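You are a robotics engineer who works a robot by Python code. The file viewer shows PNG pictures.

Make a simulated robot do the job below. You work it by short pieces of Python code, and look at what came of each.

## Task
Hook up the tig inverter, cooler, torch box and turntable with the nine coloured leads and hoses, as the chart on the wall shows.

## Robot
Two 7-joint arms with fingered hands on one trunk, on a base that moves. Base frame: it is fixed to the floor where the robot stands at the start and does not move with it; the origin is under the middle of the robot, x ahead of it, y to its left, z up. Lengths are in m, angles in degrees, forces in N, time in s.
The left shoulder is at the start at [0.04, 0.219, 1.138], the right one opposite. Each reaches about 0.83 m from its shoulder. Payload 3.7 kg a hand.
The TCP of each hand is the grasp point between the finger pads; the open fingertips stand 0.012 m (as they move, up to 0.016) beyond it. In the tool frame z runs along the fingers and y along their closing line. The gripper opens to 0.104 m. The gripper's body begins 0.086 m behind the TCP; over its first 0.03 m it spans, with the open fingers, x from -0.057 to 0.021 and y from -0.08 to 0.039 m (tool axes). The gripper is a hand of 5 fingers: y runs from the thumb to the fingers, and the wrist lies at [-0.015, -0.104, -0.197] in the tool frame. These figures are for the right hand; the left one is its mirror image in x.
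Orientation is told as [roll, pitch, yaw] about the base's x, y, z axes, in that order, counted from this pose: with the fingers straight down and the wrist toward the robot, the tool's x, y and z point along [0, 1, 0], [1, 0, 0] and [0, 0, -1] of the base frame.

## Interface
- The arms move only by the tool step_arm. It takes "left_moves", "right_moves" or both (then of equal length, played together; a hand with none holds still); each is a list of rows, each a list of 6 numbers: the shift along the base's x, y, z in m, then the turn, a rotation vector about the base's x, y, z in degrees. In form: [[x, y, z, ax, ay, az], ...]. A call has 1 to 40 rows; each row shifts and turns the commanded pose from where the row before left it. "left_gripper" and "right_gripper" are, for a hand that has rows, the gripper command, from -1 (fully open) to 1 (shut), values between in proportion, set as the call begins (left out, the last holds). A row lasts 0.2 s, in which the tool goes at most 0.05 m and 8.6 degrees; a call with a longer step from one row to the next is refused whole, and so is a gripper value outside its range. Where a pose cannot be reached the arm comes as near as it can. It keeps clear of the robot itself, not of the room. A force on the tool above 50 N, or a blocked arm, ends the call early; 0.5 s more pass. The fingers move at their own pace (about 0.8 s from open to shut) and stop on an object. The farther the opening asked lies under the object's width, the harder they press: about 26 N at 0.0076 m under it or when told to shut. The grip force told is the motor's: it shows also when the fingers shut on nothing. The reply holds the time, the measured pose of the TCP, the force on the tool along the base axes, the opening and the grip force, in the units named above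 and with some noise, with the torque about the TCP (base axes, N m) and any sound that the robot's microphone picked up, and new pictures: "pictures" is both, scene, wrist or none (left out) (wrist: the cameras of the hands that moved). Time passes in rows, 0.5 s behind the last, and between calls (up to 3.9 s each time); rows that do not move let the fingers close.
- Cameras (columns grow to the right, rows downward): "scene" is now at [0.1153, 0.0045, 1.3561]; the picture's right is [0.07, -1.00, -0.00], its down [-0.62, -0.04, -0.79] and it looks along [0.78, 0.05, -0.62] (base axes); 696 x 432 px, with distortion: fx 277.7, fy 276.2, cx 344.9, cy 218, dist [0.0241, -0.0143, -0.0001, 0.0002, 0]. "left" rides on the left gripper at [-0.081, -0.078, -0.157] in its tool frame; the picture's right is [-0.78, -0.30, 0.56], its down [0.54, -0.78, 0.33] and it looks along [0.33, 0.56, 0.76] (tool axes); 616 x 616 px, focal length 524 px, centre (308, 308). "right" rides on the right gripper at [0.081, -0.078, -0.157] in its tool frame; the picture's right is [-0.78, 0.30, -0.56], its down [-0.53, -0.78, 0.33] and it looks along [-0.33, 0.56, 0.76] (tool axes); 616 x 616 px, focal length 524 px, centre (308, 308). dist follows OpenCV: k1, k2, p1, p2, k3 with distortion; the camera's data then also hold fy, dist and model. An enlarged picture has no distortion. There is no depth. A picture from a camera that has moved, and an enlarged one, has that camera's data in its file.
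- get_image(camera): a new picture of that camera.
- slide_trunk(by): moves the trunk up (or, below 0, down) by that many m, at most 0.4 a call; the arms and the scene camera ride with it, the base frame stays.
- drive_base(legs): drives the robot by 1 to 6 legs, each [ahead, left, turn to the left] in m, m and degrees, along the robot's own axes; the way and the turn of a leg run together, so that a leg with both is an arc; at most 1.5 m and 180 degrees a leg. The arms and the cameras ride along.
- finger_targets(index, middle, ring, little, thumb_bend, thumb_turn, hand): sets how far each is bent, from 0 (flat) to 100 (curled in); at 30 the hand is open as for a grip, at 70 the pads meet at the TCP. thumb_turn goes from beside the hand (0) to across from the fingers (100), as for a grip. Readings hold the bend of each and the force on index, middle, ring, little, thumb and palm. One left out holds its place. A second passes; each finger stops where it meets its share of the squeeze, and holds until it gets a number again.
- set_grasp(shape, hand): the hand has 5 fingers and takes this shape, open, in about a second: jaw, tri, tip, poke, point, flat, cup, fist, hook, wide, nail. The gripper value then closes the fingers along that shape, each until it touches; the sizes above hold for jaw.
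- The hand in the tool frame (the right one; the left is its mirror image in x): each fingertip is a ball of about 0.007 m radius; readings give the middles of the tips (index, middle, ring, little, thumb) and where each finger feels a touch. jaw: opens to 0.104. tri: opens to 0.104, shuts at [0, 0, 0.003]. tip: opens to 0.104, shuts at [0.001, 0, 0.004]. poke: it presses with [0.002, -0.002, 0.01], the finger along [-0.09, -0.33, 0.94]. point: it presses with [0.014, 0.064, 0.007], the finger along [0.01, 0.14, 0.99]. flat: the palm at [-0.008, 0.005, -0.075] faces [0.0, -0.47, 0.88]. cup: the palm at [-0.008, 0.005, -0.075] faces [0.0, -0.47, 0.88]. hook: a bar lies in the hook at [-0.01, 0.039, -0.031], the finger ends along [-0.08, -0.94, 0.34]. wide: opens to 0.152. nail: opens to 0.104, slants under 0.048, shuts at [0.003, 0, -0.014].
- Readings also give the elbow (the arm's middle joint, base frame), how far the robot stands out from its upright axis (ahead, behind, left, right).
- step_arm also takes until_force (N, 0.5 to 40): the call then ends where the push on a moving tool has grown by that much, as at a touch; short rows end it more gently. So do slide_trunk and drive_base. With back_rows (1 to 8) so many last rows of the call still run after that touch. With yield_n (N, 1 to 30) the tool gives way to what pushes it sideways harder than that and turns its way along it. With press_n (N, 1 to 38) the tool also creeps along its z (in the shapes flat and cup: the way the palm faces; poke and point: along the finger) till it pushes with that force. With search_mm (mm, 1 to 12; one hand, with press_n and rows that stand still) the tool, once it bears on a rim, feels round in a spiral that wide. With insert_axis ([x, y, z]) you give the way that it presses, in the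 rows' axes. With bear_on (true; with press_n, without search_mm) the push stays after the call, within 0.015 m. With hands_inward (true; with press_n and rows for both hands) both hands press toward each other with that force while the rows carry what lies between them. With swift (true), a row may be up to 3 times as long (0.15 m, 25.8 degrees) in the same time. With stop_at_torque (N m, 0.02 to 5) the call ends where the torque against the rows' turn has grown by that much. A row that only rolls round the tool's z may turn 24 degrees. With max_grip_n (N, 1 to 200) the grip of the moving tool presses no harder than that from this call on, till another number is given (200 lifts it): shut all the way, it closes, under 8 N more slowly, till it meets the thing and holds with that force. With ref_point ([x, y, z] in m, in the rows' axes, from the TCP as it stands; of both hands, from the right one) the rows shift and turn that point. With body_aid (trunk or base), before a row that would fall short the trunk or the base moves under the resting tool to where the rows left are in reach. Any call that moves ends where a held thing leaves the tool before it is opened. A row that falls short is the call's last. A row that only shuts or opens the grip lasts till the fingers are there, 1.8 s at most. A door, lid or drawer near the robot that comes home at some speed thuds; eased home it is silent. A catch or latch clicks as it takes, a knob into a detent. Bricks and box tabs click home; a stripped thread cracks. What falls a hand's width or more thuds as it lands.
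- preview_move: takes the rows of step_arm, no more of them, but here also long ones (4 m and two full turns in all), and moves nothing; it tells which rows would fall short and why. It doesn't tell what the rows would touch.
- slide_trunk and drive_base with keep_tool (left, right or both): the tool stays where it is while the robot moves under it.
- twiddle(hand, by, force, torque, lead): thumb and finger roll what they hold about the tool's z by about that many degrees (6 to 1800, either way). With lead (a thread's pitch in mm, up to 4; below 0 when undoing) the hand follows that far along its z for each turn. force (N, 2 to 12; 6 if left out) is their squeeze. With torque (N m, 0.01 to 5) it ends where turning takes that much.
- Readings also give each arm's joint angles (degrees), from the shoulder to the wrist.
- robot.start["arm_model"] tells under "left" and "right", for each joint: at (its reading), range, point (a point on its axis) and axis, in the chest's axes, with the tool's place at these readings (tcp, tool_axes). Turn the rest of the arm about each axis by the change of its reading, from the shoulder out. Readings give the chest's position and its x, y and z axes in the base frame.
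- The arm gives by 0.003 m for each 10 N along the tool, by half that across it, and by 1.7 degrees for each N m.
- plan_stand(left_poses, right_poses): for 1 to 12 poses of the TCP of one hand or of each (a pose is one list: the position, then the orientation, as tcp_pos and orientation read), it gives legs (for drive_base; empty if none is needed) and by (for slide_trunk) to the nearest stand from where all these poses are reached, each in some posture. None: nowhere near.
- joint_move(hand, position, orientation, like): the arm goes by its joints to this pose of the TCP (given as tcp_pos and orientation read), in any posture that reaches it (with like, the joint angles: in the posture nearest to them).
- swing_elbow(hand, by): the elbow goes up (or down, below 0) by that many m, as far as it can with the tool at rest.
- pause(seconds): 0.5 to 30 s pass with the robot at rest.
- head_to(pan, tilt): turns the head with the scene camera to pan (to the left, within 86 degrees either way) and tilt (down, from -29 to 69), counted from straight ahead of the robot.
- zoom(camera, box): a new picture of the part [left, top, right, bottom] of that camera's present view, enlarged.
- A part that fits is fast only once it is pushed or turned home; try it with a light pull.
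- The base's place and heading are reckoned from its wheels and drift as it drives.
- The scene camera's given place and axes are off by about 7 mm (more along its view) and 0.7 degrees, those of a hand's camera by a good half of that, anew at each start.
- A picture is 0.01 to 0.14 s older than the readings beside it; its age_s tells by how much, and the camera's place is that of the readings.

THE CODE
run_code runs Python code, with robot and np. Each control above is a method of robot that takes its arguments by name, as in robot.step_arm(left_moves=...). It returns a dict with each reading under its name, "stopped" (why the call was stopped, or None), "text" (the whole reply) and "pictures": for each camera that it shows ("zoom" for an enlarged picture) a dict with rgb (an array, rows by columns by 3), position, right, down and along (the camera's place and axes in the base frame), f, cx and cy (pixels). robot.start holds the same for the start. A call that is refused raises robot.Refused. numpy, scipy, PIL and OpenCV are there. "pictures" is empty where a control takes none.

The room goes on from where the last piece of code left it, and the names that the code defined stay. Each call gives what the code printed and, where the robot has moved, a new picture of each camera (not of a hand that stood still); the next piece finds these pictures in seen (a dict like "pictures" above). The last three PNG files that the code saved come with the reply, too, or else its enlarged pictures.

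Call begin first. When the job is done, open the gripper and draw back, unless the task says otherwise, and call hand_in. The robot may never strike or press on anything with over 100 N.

Request:
begin()

```text
The code runs in /workdir/runs/start0.
clock: 0.0
left_tcp_pos: [0.5846, 0.0769, 1.0534]
left_orientation: [0.0, 0.1, 0.1]
left_ft_force: [-0.7, 0.9, -0.4]
left_ft_torque: [0.03, 0.01, -0.02]
left_opening: 0.1034
left_finger_force: 0.2
left_shape: jaw
left_bend: [30.0, 30.0, 30.0, 30.0, 30.0, 97.0]
left_finger forces: [0.1, 0.1, 0.0, 0.0, 0.0, 0.1]
left_fingertips: [[-0.0058, 0.0573, 0.0039], [0.0111, 0.0591, 0.0036], [0.0279, 0.0605, 0.0001], [0.0427, 0.0571, -0.0186], [-0.0005, -0.0591, 0.0027]]
left_joint angles: [88.8, 22.7, -66.5, 86.9, 54.8, -93.6, 55.7]
left_elbow: [0.3401, 0.3245, 1.1398]
right_tcp_pos: [0.4539, -0.3107, 1.0027]
right_orientation: [-0.1, 0.0, -0.1]
right_ft_force: [0.6, 0.8, -0.2]
right_ft_torque: [0.02, -0.04, -0.02]
right_opening: 0.1034
right_finger_force: 0.0
right_shape: jaw
right_bend: [30.0, 30.0, 30.0, 30.0, 30.0, 97.0]
right_finger forces: [0.0, 0.1, 0.1, 0.0, 0.0, 0.1]
right_fingertips: [[0.0066, 0.0584, 0.003], [-0.0109, 0.059, 0.0043], [-0.0278, 0.0585, 0.0004], [-0.0431, 0.0575, -0.0193], [0.0001, -0.0587, 0.0026]]
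right_joint angles: [56.5, 69.0, -37.0, 122.3, -115.3, 87.6, -137.1]
right_elbow: [0.1524, -0.5106, 1.0814]
trunk travel left (down, up): [-0.375, 0.096]
robot x, y, heading: [-0.0011, 0.0001, -0.1]
stands out: [0.661, 0.359, 0.398, 0.589]
chest position: [0.0027, -0.0007, 1.1368]
chest axes: [[1.0, 0.0, -0.0022], [0.0, 1.0, 0.0012], [0.0022, -0.0012, 1.0]]
head pan, tilt: [3.8, 38.1]
at 0 s; pictures: scene, right, left
```

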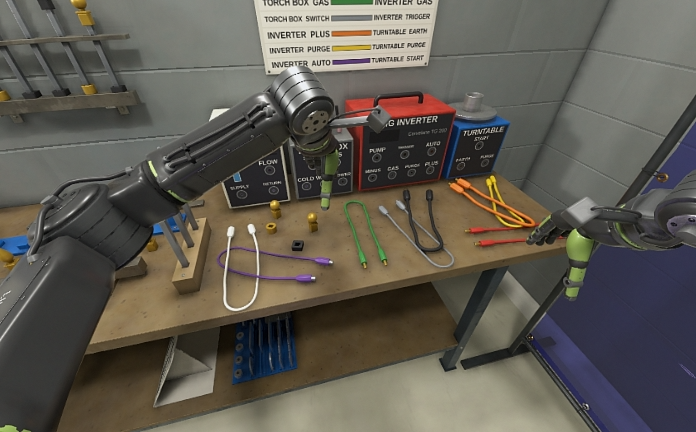

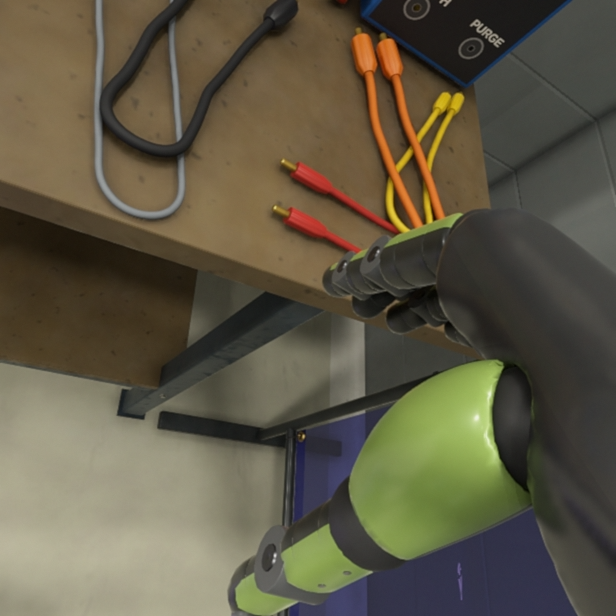

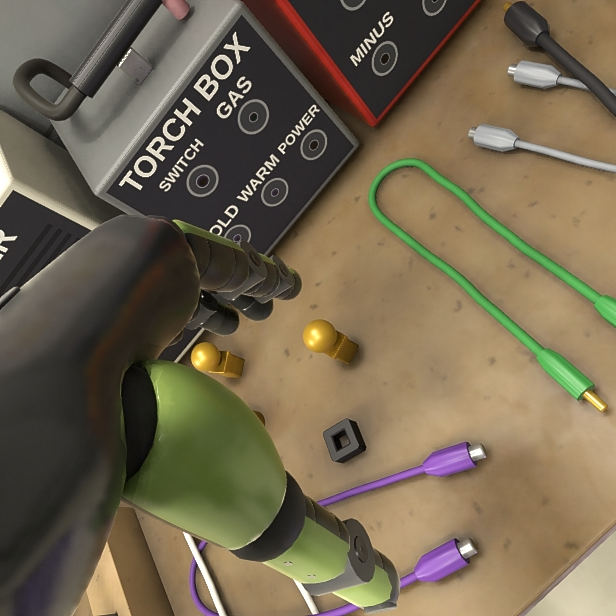

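```python
import json, time
print({k:v for k,v in robot.start.items() if k not in('pictures','text')})
r=robot.head_to(pan=-3,tilt=5)
print(r['text'])
from PIL import Image
print([ (k,v if k!='rgb' else v.shape) for k,v in r['pictures']['scene'].items()])
z=robot.zoom(camera='scene',box=[200,50,500,270])
print(z['text'])
print([ (k,v if k!='rgb' else v.shape) for k,v in z['pictures']['zoom'].items()])
```

```text
{'stopped': None, 'clock': 0.0, 'left_tcp_pos': [0.5846, 0.0769, 1.0534], 'left_orientation': [0.0, 0.1, 0.1], 'left_ft_force': [-0.7, 0.9, -0.4], 'left_ft_torque': [0.03, 0.01, -0.02], 'left_opening': 0.1034, 'left_finger_force': 0.2, 'left_shape': 'jaw', 'left_bend': [30.0, 30.0, 30.0, 30.0, 30.0, 97.0], 'left_finger forces': [0.1, 0.1, 0.0, 0.0, 0.0, 0.1], 'left_fingertips': [[-0.0058, 0.0573, 0.0039], [0.0111, 0.0591, 0.0036], [0.0279, 0.0605, 0.0001], [0.0427, 0.0571, -0.0186], [-0.0005, -0.0591, 0.0027]], 'left_joint angles': [88.8, 22.7, -66.5, 86.9, 54.8, -93.6, 55.7], 'left_elbow': [0.3401, 0.3245, 1.1398], 'right_tcp_pos': [0.4539, -0.3107, 1.0027], 'right_orientation': [-0.1, 0.0, -0.1], 'right_ft_force': [0.6, 0.8, -0.2], 'right_ft_torque': [0.02, -0.04, -0.02], 'right_opening': 0.1034, 'right_finger_force': 0.0, 'right_shape': 'jaw', 'right_bend': [30.0, 30.0, 30.0, 30.0, 30.0, 97.0], 'right_finger forces': [0.0, 0.1, 0.1, 0.0, 0.0, 0.1], 'right_fingertips': [[0.0066, 0.0584, 0.003], [-0.0109, 0.059, 0.0043], [-0.0278, 0.0585, 0.0004], [-0.0431, 0.0575, -0.0193], [0.0001, -0.0587, 0.0026]], 'right_joint angles': [56.5, 69.0, -37.0, 122.3, -115.3, 87.6, -137.1], 'right_elbow': [0.1524, -0.5106, 1.0814], 'trunk travel left (down, up)': [-0.375, 0.096], 'robot x, y, heading': [-0.0011, 0.0001, -0.1], 'stands out': [0.661, 0.359, 0.398, 0.589], 'chest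 position': [0.0027, -0.0007, 1.1368], 'chest axes': [[1.0, 0.0, -0.0022], [0.0, 1.0, 0.0012], [0.0022, -0.0012, 1.0]], 'head pan, tilt': [3.8, 38.1], 'arm_model': {'left': {'at': [88.75, 22.7, -66.49, 86.92, 54.77, -93.62, 55.74], 'range': [[-66.0, 170.0], [-23.0, 147.0], [-147.0, 147.0], [2.0, 144.0], [-164.0, 164.0], [-115.0, 115.0], [-172.0, 172.0]], 'point': [[0.0375, 0.152, 0.0005], [0.0375, 0.2205, 0.0004], [0.1253, 0.2572, -0.0014], [0.3374, 0.326, 0.0024], [0.3939, 0.2575, 0.0382], [0.4756, 0.0935, 0.1162], [0.5089, 0.0934, 0.0723]], 'axis': [[0.0, -1.0, 0.0012], [0.0197, 0.0012, 0.9998], [-0.9224, -0.3858, 0.0186], [0.1359, -0.3692, -0.9194], [-0.4107, 0.8235, -0.3914], [-0.658, -0.5648, -0.498], [-0.6039, 0.001, 0.797]], 'slides': [False, False, False, False, False, False, False], 'tcp': [0.5806, 0.0782, -0.0808], 'tool_axes': [[-0.0012, 1.0, -0.0021], [1.0, 0.0012, 0.0027], [0.0027, -0.0021, -1.0]]}, 'right': {'at': [56.49, 69.03, -36.98, 122.28, -115.29, 87.55, -137.07], 'range': [[-66.0, 170.0], [-23.0, 147.0], [-147.0, 147.0], [2.0, 144.0], [-164.0, 164.0], [-115.0, 115.0], [-172.0, 172.0]], 'point': [[0.0375, -0.1492, 0.0009], [0.0375, -0.2178, 0.0009], [0.066, -0.3066, -0.0177], [0.1505, -0.5097, -0.054], [0.2223, -0.4594, -0.0154], [0.3435, -0.3238, 0.0657], [0.3767, -0.3239, 0.0219]], 'axis': [[0.0, -1.0, 0.0012], [-0.5502, -0.001, -0.835], [0.2988, -0.934, -0.1958], [-0.2919, -0.2847, 0.9131], [0.6086, 0.6811, 0.407], [-0.5424, 0.7315, -0.4131], [0.6046, -0.0016, -0.7965]], 'slides': [False, False, False, False, False, False, False], 'tcp': [0.4486, -0.3092, -0.1312], 'tool_axes': [[0.0002, 1.0, -0.0018], [1.0, -0.0002, 0.0035], [0.0035, -0.0018, -1.0]]}}}
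clock: 1.4
left_tcp_pos: [0.5847, 0.0767, 1.0533]
left_orientation: [0.1, 0.2, 0.1]
left_ft_force: [-0.9, -0.1, 0.8]
left_ft_torque: [0.0, -0.03, -0.03]
left_opening: 0.1034
left_finger_force: 0.0
left_shape: jaw
left_bend: [30.0, 30.0, 30.0, 30.0, 30.0, 97.0]
left_finger forces: [0.0, 0.0, 0.0, 0.0, 0.0, 0.0]
left_fingertips: [[-0.0058, 0.0573, 0.0039], [0.0111, 0.0591, 0.0036], [0.0279, 0.0605, 0.0001], [0.0427, 0.0571, -0.0186], [-0.0005, -0.0591, 0.0027]]
left_joint angles: [88.8, 22.6, -66.5, 86.8, 54.8, -93.7, 55.7]
left_elbow: [0.3396, 0.3266, 1.1409]
right_tcp_pos: [0.4539, -0.3108, 1.0024]
right_orientation: [0.0, 0.1, -0.1]
right_ft_force: [0.2, -0.6, -0.5]
right_ft_torque: [-0.01, 0.02, -0.03]
right_opening: 0.1034
right_finger_force: 0.1
right_shape: jaw
right_bend: [30.0, 30.0, 30.0, 30.0, 30.0, 97.0]
right_finger forces: [0.0, 0.1, 0.0, 0.0, 0.0, 0.0]
right_fingertips: [[0.0066, 0.0584, 0.003], [-0.0109, 0.059, 0.0043], [-0.0278, 0.0585, 0.0004], [-0.0431, 0.0575, -0.0193], [0.0001, -0.0587, 0.0026]]
right_joint angles: [56.4, 69.1, -37.0, 122.2, -115.2, 87.5, -137.1]
right_elbow: [0.1524, -0.5106, 1.0814]
trunk travel left (down, up): [-0.375, 0.096]
robot x, y, heading: [-0.0011, 0.0001, -0.1]
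stands out: [0.661, 0.359, 0.398, 0.589]
chest position: [0.0026, -0.0007, 1.1368]
chest axes: [[1.0, 0.0, -0.0022], [0.0, 1.0, 0.0012], [0.0022, -0.0012, 1.0]]
head pan, tilt: [-2.9, 5.0]
[('position', array([ 0.1229, -0.0067,  1.4134])), ('right', array([-0.0506, -0.9987, -0.0011])), ('down', array([-0.0892,  0.0056, -0.996 ])), ('along', array([ 0.9947, -0.0503, -0.0894])), ('f', 277.7), ('cx', 344.9), ('cy', 218.0), ('fy', 276.2), ('dist', array([ 0.0241, -0.0143, -0.0001,  0.0002,  0.    ])), ('model', 'radial'), ('age_s', 0.13), ('rgb', (432, 696, 3))]
1.97 times; it has an f, cx and cy of its own
[('position', array([ 0.1229, -0.0067,  1.4134])), ('right', array([-0.0506, -0.9987, -0.0011])), ('down', array([-0.0892,  0.0056, -0.996 ])), ('along', array([ 0.9947, -0.0503, -0.0894])), ('f', 548.2), ('cx', 338.2), ('cy', 331.1), ('age_s', 0.13), ('rgb', (434, 696, 3))]
at 1 s; pictures: scene, 003_zoom.png
```

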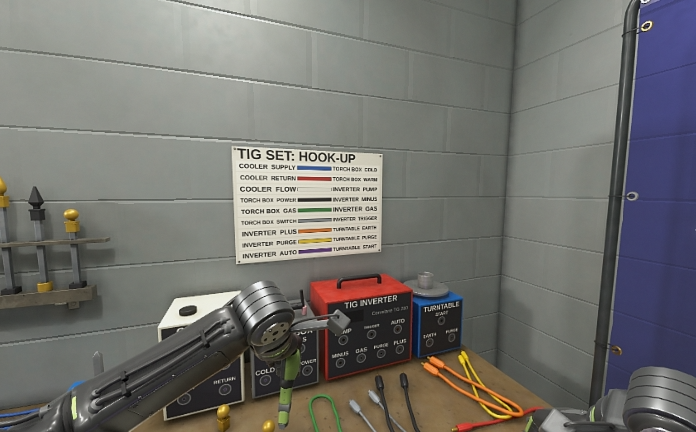

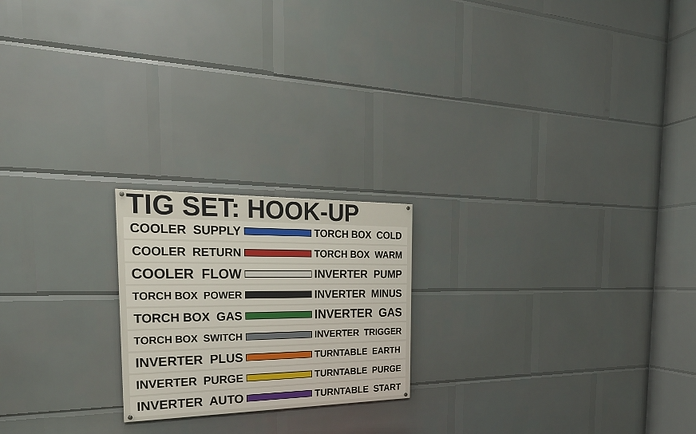

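```python
z=robot.zoom(camera='scene',box=[220,140,400,270])
Image.fromarray(z['pictures']['zoom']['rgb']).save('chart.png')
p=robot.preview_move(left_moves=[[-0.25,0.2,0.05,0,0,0]])
print(p['text'])
```

```text
every row is in reach
left fingertips at the last pose, as now bent (base frame): [[0.392, 0.271, 1.102], [0.393, 0.288, 1.101], [0.394, 0.305, 1.105], [0.391, 0.32, 1.124], [0.275, 0.277, 1.103]]
at 1 s; pictures: scene, chart.png
```

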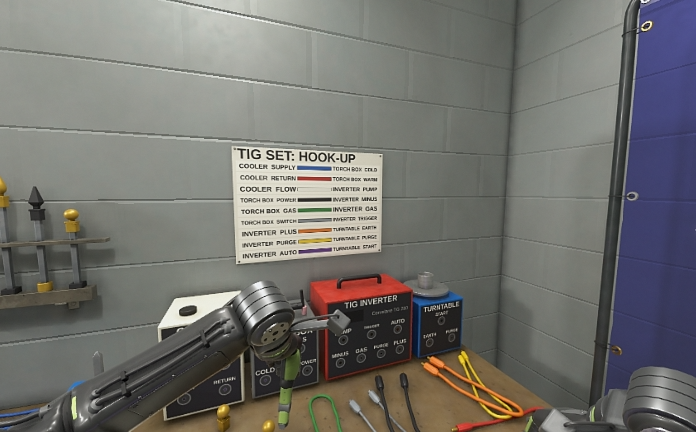

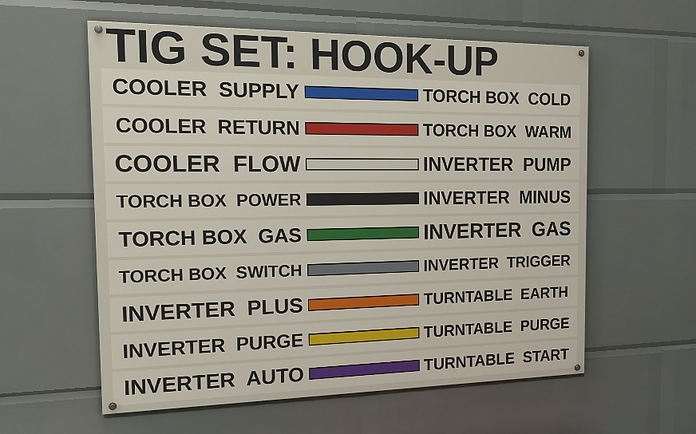

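```python
import cv2, pickle
from scipy.spatial.transform import Rotation as Rot
np.set_printoptions(precision=4,suppress=True,linewidth=160)
R0=np.array([[0,1,0],[1,0,0],[0,0,-1.]]).T
def ori2R(o): return Rot.from_euler('xyz',o,degrees=True).as_matrix()@R0
def R2ori(R): return Rot.from_matrix(R@R0.T).as_euler('xyz',degrees=True)
S={}
def upd(r):
    for k,v in r.items():
        if k not in('pictures','text'): S[k]=v
    return r
upd(r)
def pose(h): return np.array(S[h+'_tcp_pos']),ori2R(S[h+'_orientation'])
def brief(r,hs=('left','right')):
    for h in hs:
        if h+'_tcp_pos' in r:
            print(h,'pos',r[h+'_tcp_pos'],'ori',r[h+'_orientation'],'F',r[h+'_ft_force'],'open',r[h+'_opening'],'ff',r[h+'_finger forces'],'q',r[h+'_joint angles'])
    if r.get('stopped'): print('STOPPED',r['stopped'])
def ray(c,u,v):
    if 'dist' in c and c['dist'] is not None:
        K=np.array([[c['f'],0,c['cx']],[0,c.get('fy',c['f']),c['cy']],[0,0,1]])
        x,y=cv2.undistortPoints(np.array([[[u,v]]],float),K,np.array(c['dist']))[0,0]
    else:
        x=(u-c['cx'])/c['f'];y=(v-c['cy'])/c.get('fy',c['f'])
    d=np.array(c['right'])*x+np.array(c['down'])*y+np.array(c['along'])
    return np.array(c['position']),d/np.linalg.norm(d)
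def onz(c,u,v,z):
    o,d=ray(c,u,v); return o+d*(z-o[2])/d[2]
def onplane(c,u,v,p0,n):
    o,d=ray(c,u,v); return o+d*((np.array(p0)-o)@n)/(d@n)
def proj(c,P):
    P=np.array(P,float)-np.array(c['position'])
    X=np.stack([P@c['right'],P@c['down'],P@c['along']],-1)
    x=X[...,0]/X[...,2];y=X[...,1]/X[...,2]
    if 'dist' in c and c['dist'] is not None:
        k1,k2,p1,p2,k3=c['dist'];r2=x*x+y*y;s=1+k1*r2+k2*r2*r2+k3*r2**3
        x,y=x*s+2*p1*x*y+p2*(r2+2*x*x),y*s+p1*(r2+2*y*y)+2*p2*x*y
    return np.stack([c['f']*x+c['cx'],c.get('fy',c['f'])*y+c['cy']],-1)
def tri(obs):
    A=np.zeros((3,3));b=np.zeros(3);L=[]
    for c,u,v in obs:
        o,d=ray(c,u,v);M=np.eye(3)-np.outer(d,d);A+=M;b+=M@o;L.append((o,M))
    P=np.linalg.solve(A,b)
    return P,[round(float(np.linalg.norm(M@(P-o))),4) for o,M in L]
start_pics=robot.start['pictures']
r=upd(robot.step_arm(left_moves=[[-0.25/8,0.2/8,0.05/8,0,0,0]]*8));brief(r)
r=upd(robot.head_to(pan=0,tilt=35))
sc1=r['pictures']['scene']
Image.fromarray(sc1['rgb']).resize((1392,864),Image.LANCZOS).save('a.png')
```

```text
left pos [0.3354, 0.2771, 1.1052] ori [0.0, 0.2, 0.0] F [-0.2, -0.6, 0.5] open 0.1038 ff [0.1, 0.0, 0.0, 0.0, 0.0, 0.1] q [91.2, 76.1, -46.4, 136.8, 90.7, -101.9, 57.7]
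right pos [0.4528, -0.3102, 1.0035] ori [-0.1, 0.1, -0.1] F [-0.3, -0.9, -1.1] open 0.1034 ff [0.0, 0.0, 0.1, 0.1, 0.0, 0.1] q [57.4, 69.2, -38.0, 121.9, -115.0, 87.2, -137.1]
at 5 s; pictures: scene, left, a.png
```

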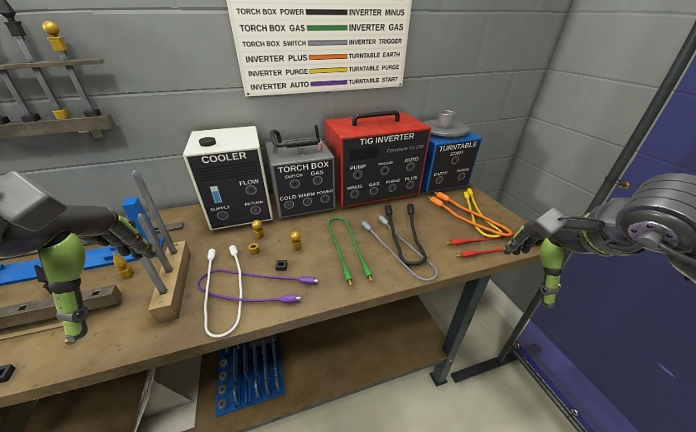

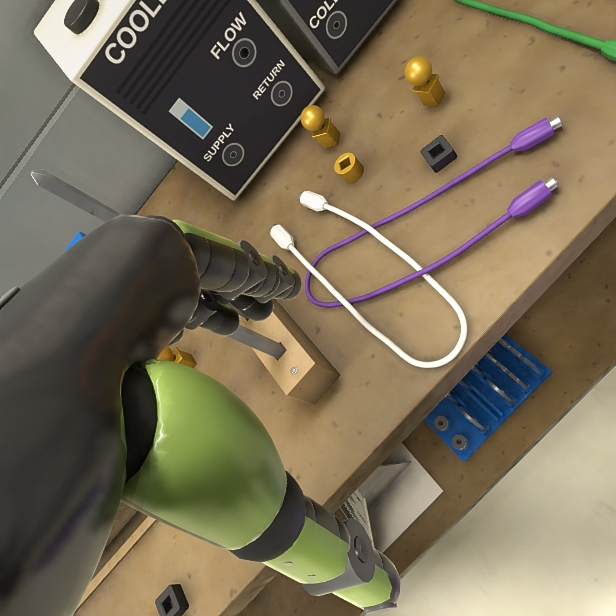

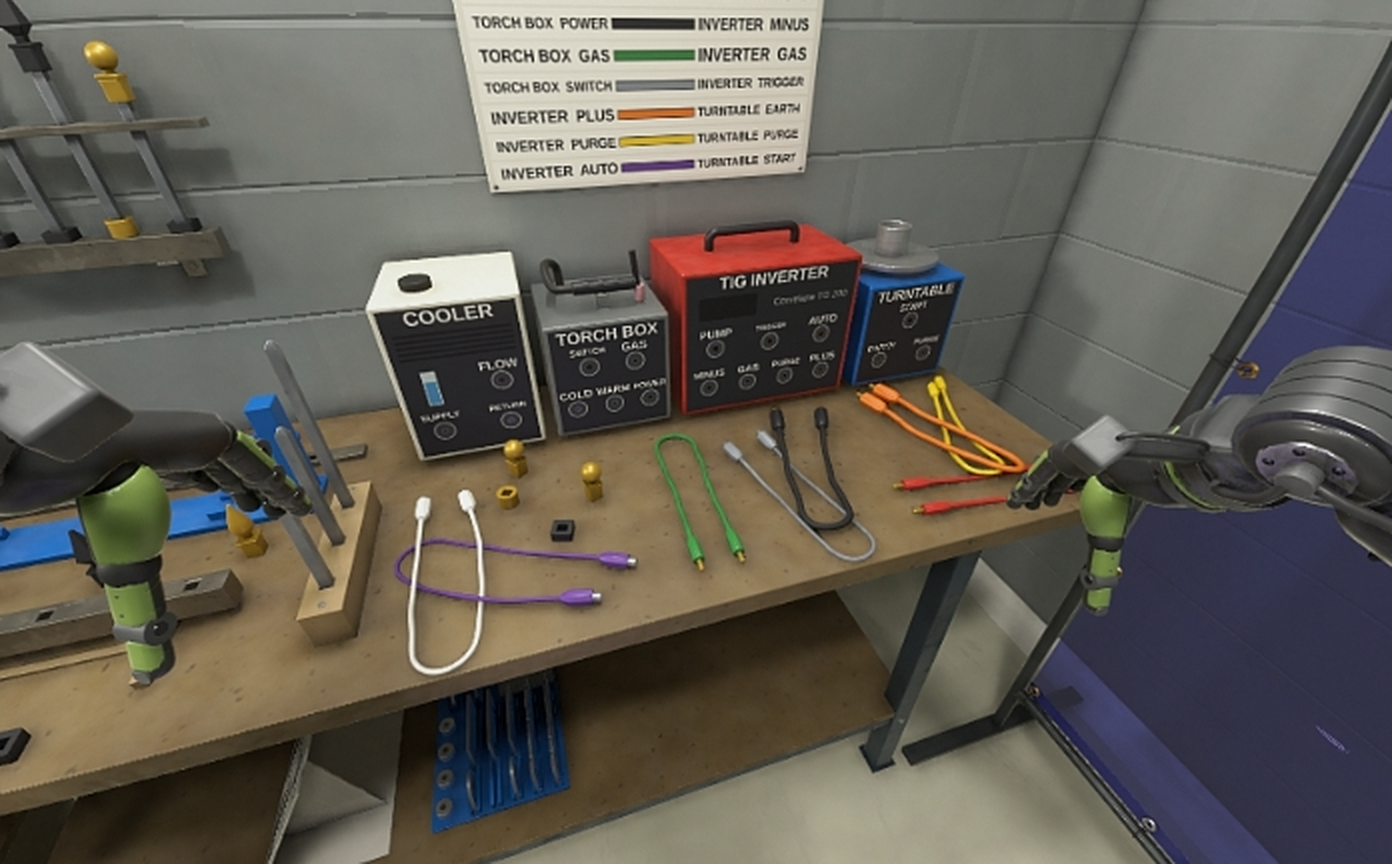

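```python
L1=seen['left']; L0=start_pics['left']; Rr0=start_pics['right']; sc0=start_pics['scene']
print('ball',tri([(sc1,295.5,235.5),(L1,418,70),(L0,319,335)]))
print('blk',tri([(sc1,281.5,263),(L1,437,151),(L0,343,439)]))
print('purple tip1',tri([(sc1,317,281),(L1,561,122),(L0,484,451)]))
print('purple tip2',tri([(sc1,300,298.5),(L1,556,183),(L0,475,546)]))
print('cold',tri([(sc1,288.5,204.5),(L1,336,25),(L0,237,238)]))
print('flow',tri([(sc1,251,189.5),(L1,244,52)]))
print('supply',tri([(sc1,222.5,215),(L1,233,153)]))
print('power',tri([(sc1,324.5,198.5),(L0,313,145)]))
print('minus',tri([(sc1,354.5,193.5),(L0,384,58)]))
print('purge',tri([(sc1,461.5,176),(Rr0,470,47)]))
print('red',tri([(sc1,446,243),(Rr0,281,162)]))
r=upd(robot.step_arm(right_moves=[[-0.12/5,0.0,0.1/5,0,0,0]]*5));brief(r)
r=upd(robot.head_to(pan=-25,tilt=35))
sc2=r['pictures']['scene']
Image.fromarray(sc2['rgb']).resize((1392,864),Image.LANCZOS).save('a.png')
r=upd(robot.head_to(pan=45,tilt=35))
sc3=r['pictures']['scene']
Image.fromarray(sc3['rgb']).resize((1392,864),Image.LANCZOS).save('b.png')
```

```text
ball (array([0.7431, 0.1502, 0.8497]), [0.0103, 0.0072, 0.0037])
blk (array([0.663 , 0.1801, 0.816 ]), [0.0107, 0.0086, 0.0035])
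purple tip1 (array([0.6028, 0.0769, 0.8119]), [0.009, 0.0072, 0.0025])
purple tip2 (array([0.5486, 0.1137, 0.8113]), [0.0087, 0.0073, 0.0024])
cold (array([0.8954, 0.1943, 0.8595]), [0.0109, 0.0068, 0.0047])
flow (array([0.9372, 0.3147, 0.8962]), [0.0051, 0.0051])
supply (array([0.9045, 0.4205, 0.8131]), [0.0058, 0.0058])
power (array([0.8629, 0.064 , 0.9122]), [0.0017, 0.0017])
minus (array([ 0.8898, -0.0266,  0.9141]), [0.0055, 0.0055])
purge (array([ 1.0613, -0.4363,  0.884 ]), [0.0059, 0.0059])
red (array([ 0.7421, -0.2996,  0.826 ]), [0.0036, 0.0036])
left pos [0.3351, 0.277, 1.1054] ori [0.0, 0.1, 0.1] F [0.2, -0.2, -0.3] open 0.1038 ff [0.0, 0.0, 0.1, 0.1, 0.0, 0.1] q [91.2, 76.1, -46.4, 136.8, 90.7, -101.9, 57.7]
right pos [0.3322, -0.3117, 1.1048] ori [-0.1, 0.1, -0.1] F [0.2, -0.6, 0.1] open 0.1038 ff [0.0, 0.0, 0.1, 0.1, 0.1, 0.0] q [69.7, 80.7, -24.4, 135.0, -89.4, 101.6, -130.5]
at 10 s; pictures: scene, right, a.png, b.png
```

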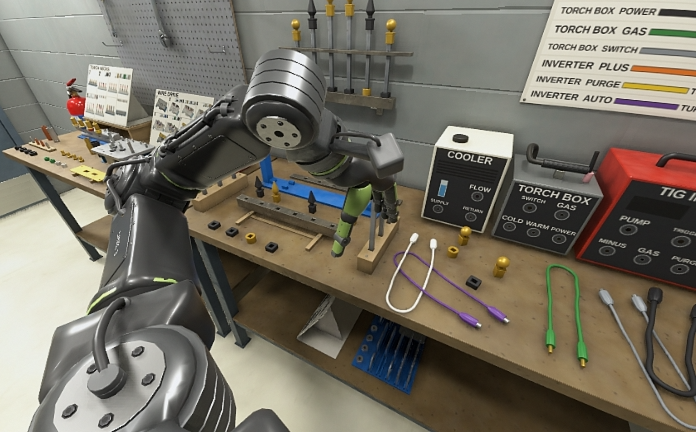

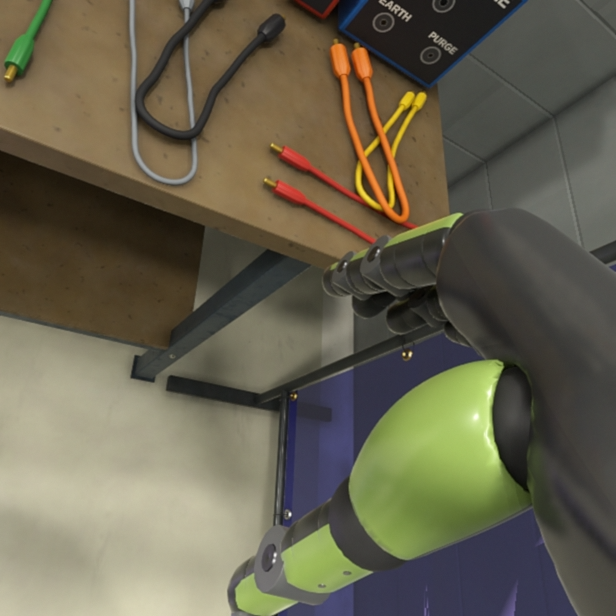

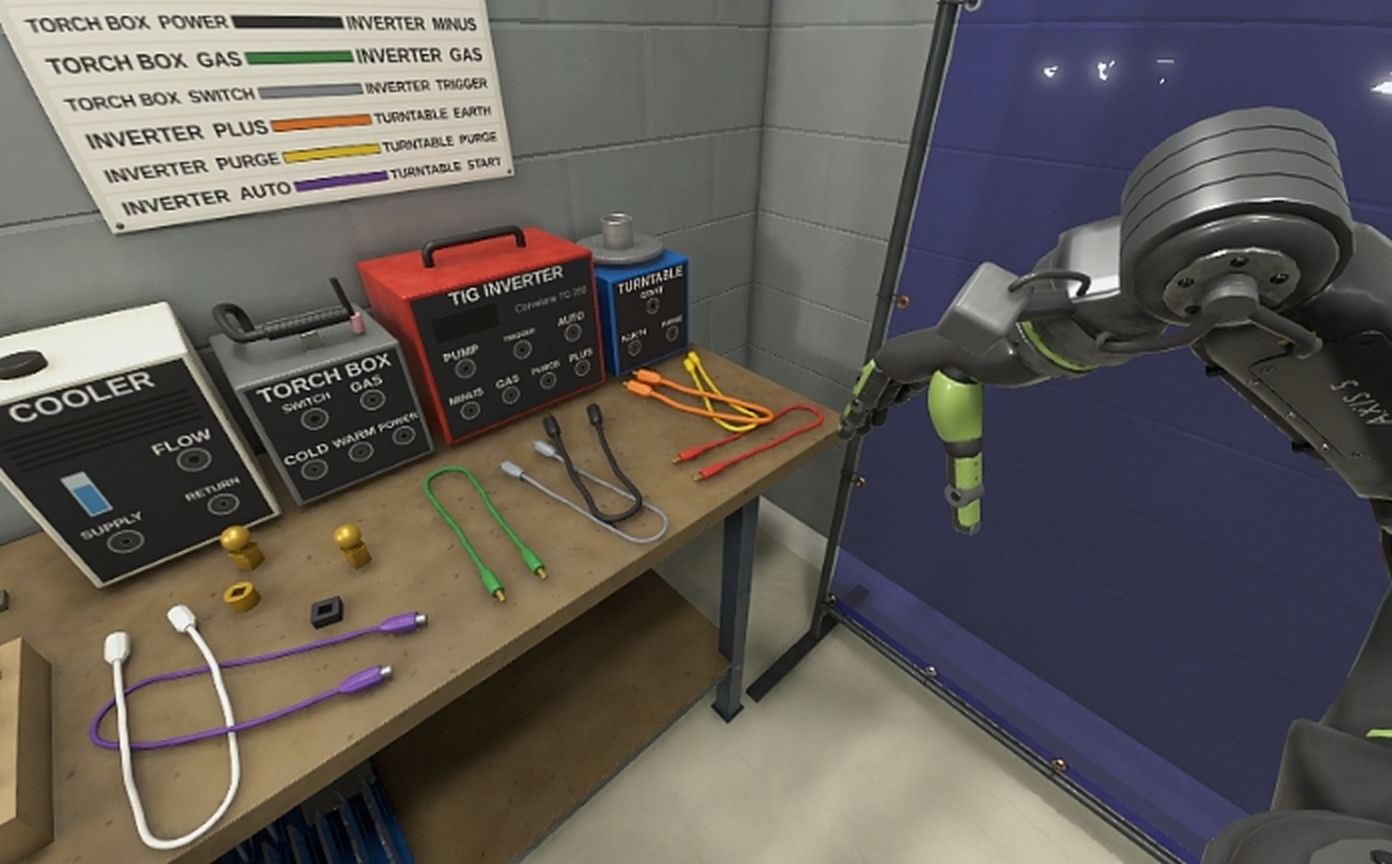

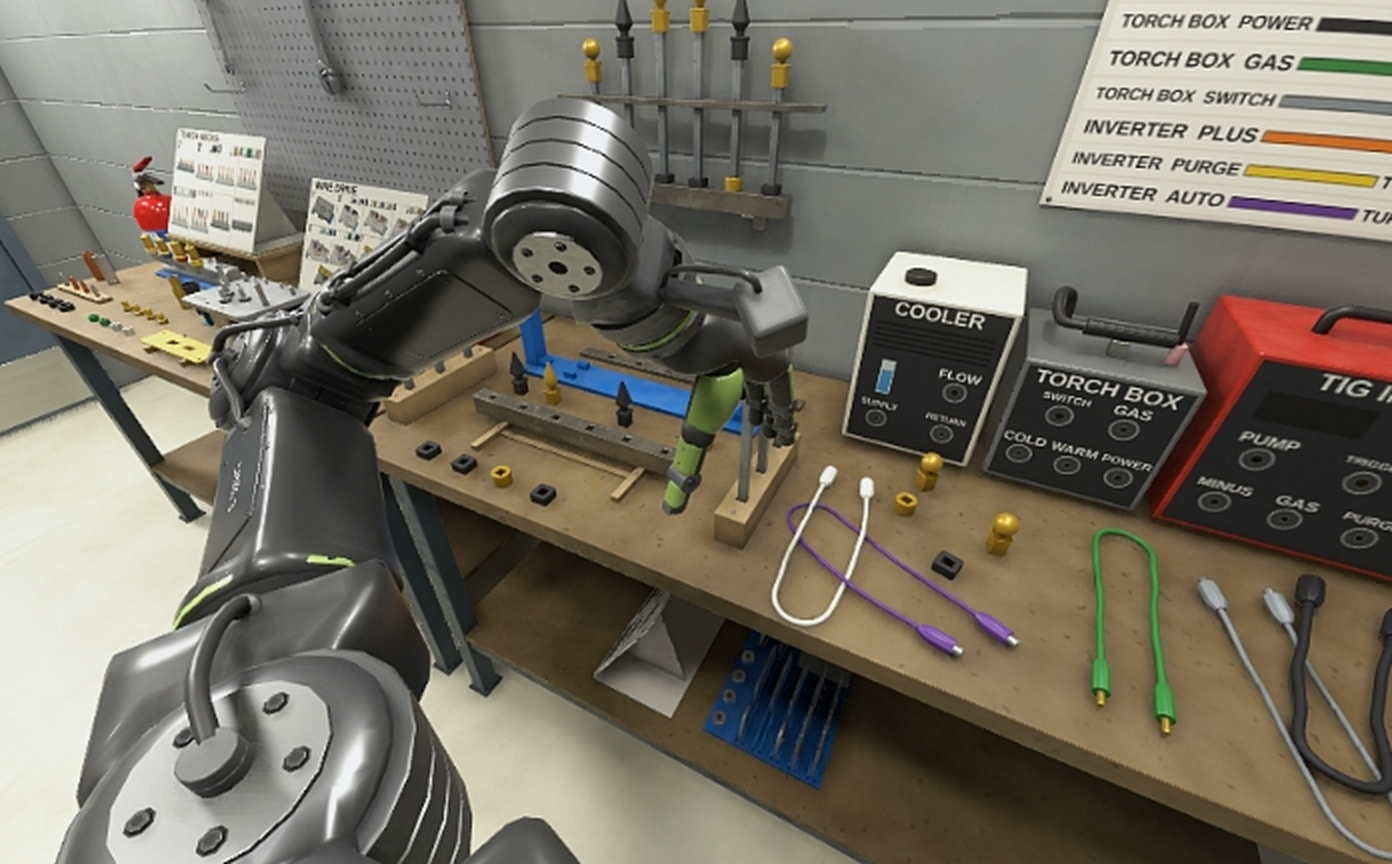

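```python
def zoom(cam,box,name=None):
    z=robot.zoom(camera=cam,box=[int(b) for b in box])['pictures']['zoom']
    if name: Image.fromarray(z['rgb']).save(name)
    return z
z=zoom('scene',[180,140,420,290],'a.png')
z=zoom('scene',[0,50,220,200],'b.png')
z=zoom('scene',[220,260,500,432],'c.png')
```

```text
at 10 s; pictures: a.png, b.png, c.png
```

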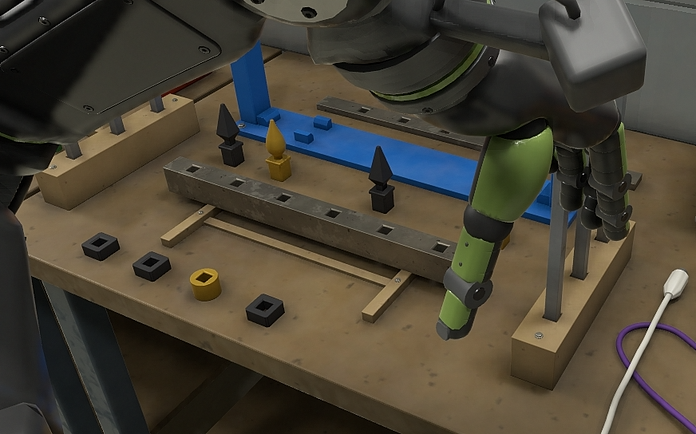

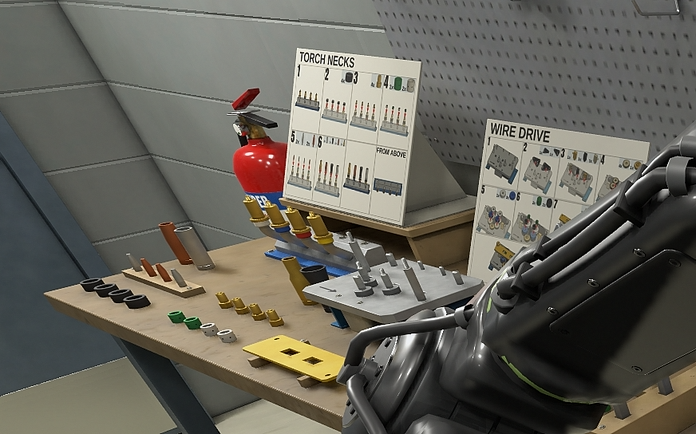

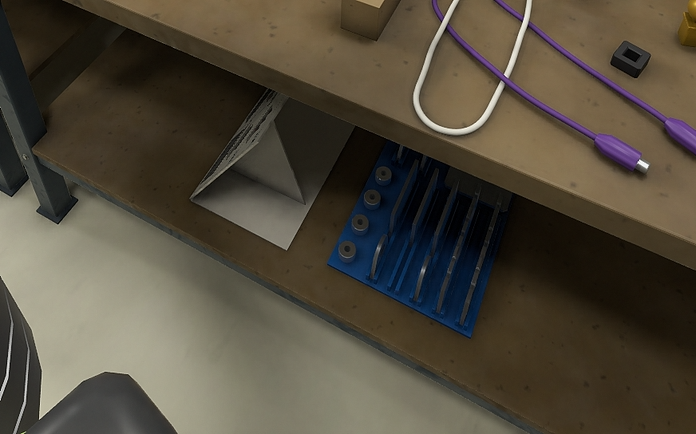

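```python
ims=[]
for pan,tilt in [(-80,40),(-40,62),(0,65),(80,45),(80,5),(30,-10)]:
    r=upd(robot.head_to(pan=pan,tilt=tilt)); ims.append(r['pictures']['scene']['rgb'])
Image.fromarray(np.vstack([np.hstack(ims[0:2]),np.hstack(ims[2:4]),np.hstack(ims[4:6])])).save('a.png')
r=upd(robot.head_to(pan=0,tilt=35))
```

```text
at 22 s; pictures: scene, a.png
```

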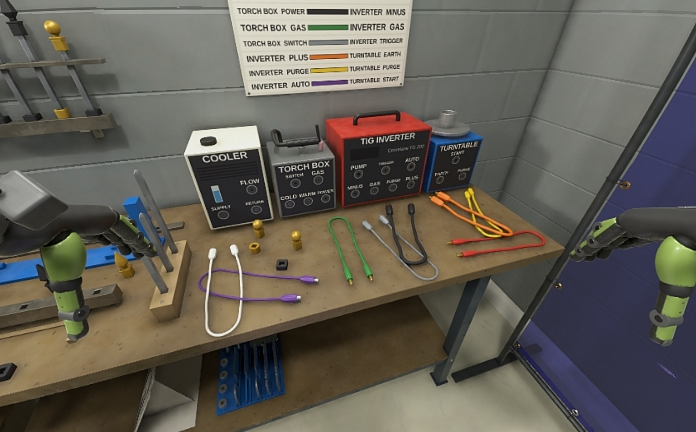

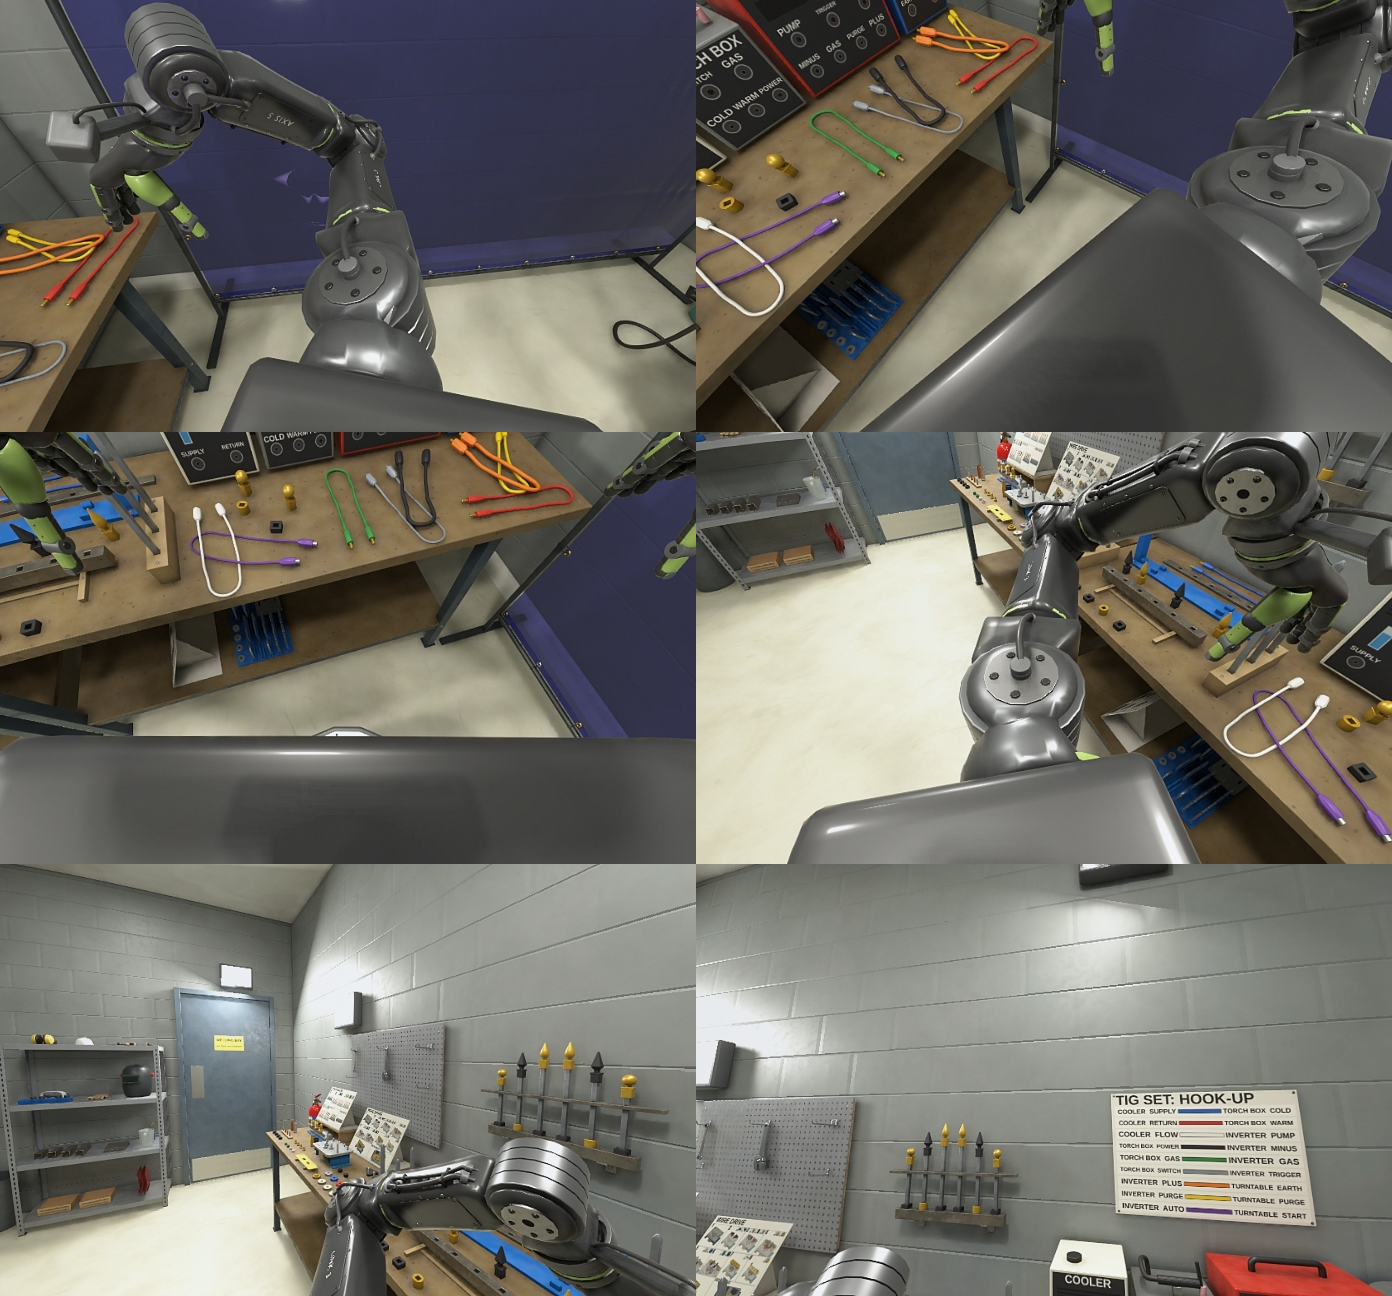

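```python
r=upd(robot.step_arm(left_moves=[[-0.02/5,-0.2/5,0,0,0,0]]*5));brief(r)
r=upd(robot.head_to(pan=45,tilt=30))
sc4=r['pictures']['scene']
Image.fromarray(sc4['rgb']).resize((1392,864),Image.LANCZOS).save('a.png')
```

```text
left pos [0.3156, 0.0784, 1.1051] ori [0.0, 0.1, 0.2] F [0.1, 0.4, -0.6] open 0.1038 ff [0.0, 0.0, 0.1, 0.0, 0.0, 0.0] q [121.8, 33.9, -77.6, 135.5, 93.9, -99.8, 101.6]
right pos [0.332, -0.3094, 1.1048] ori [-0.1, 0.0, -0.1] F [0.7, 1.2, -0.3] open 0.1038 ff [0.0, 0.0, 0.0, 0.0, 0.0, 0.1] q [70.1, 80.3, -24.5, 135.0, -89.4, 102.1, -130.2]
at 25 s; pictures: scene, left, a.png
```

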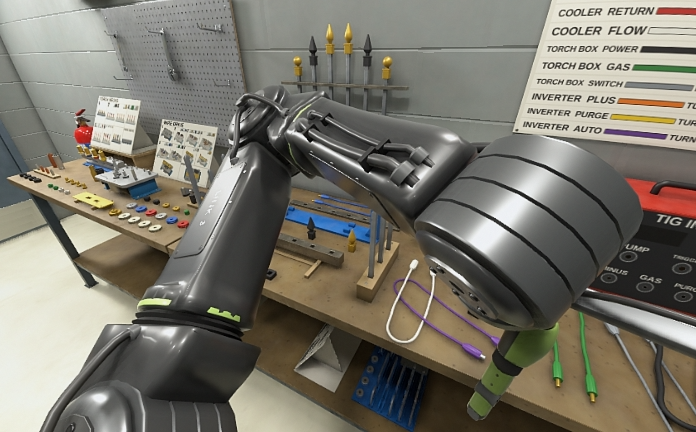

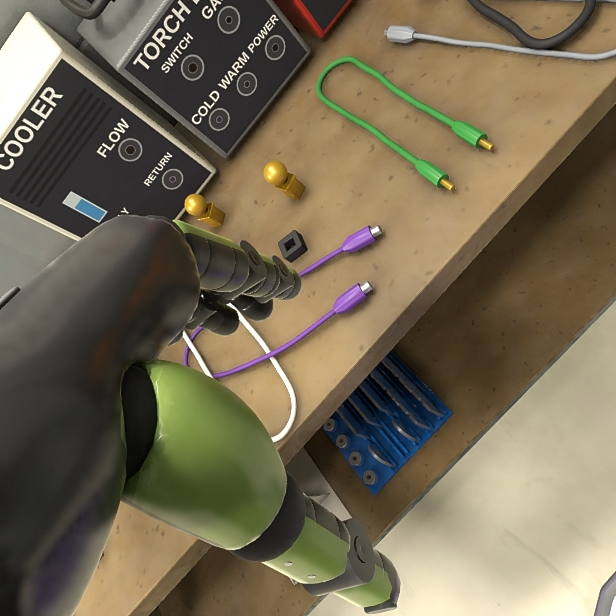

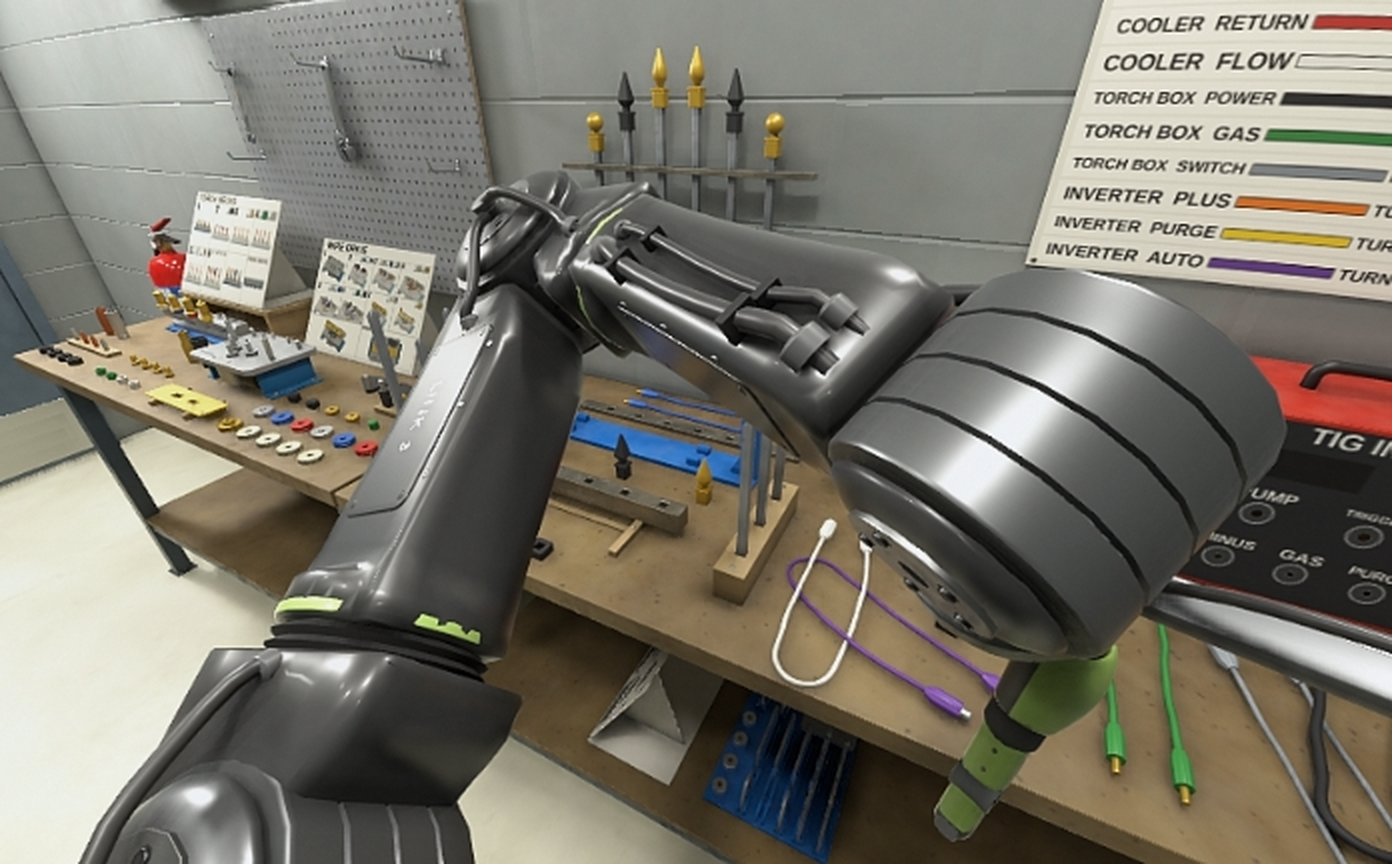

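```python
z=zoom('scene',[290,180,406,252],'a.png'); zb=z
print(onz(sc4,320,196,0.81),onz(sc4,315,201,0.81),onz(sc4,370,210,0.81))
z=zoom('left',[320,100,520,320],'b.png')
z=zoom('left',[90,0,310,220],'c.png')
```

```text
[0.8378 0.977  0.81  ] [0.7877 0.9531 0.81  ] [0.8965 0.722  0.81  ]
at 25 s; pictures: a.png, b.png, c.png
```

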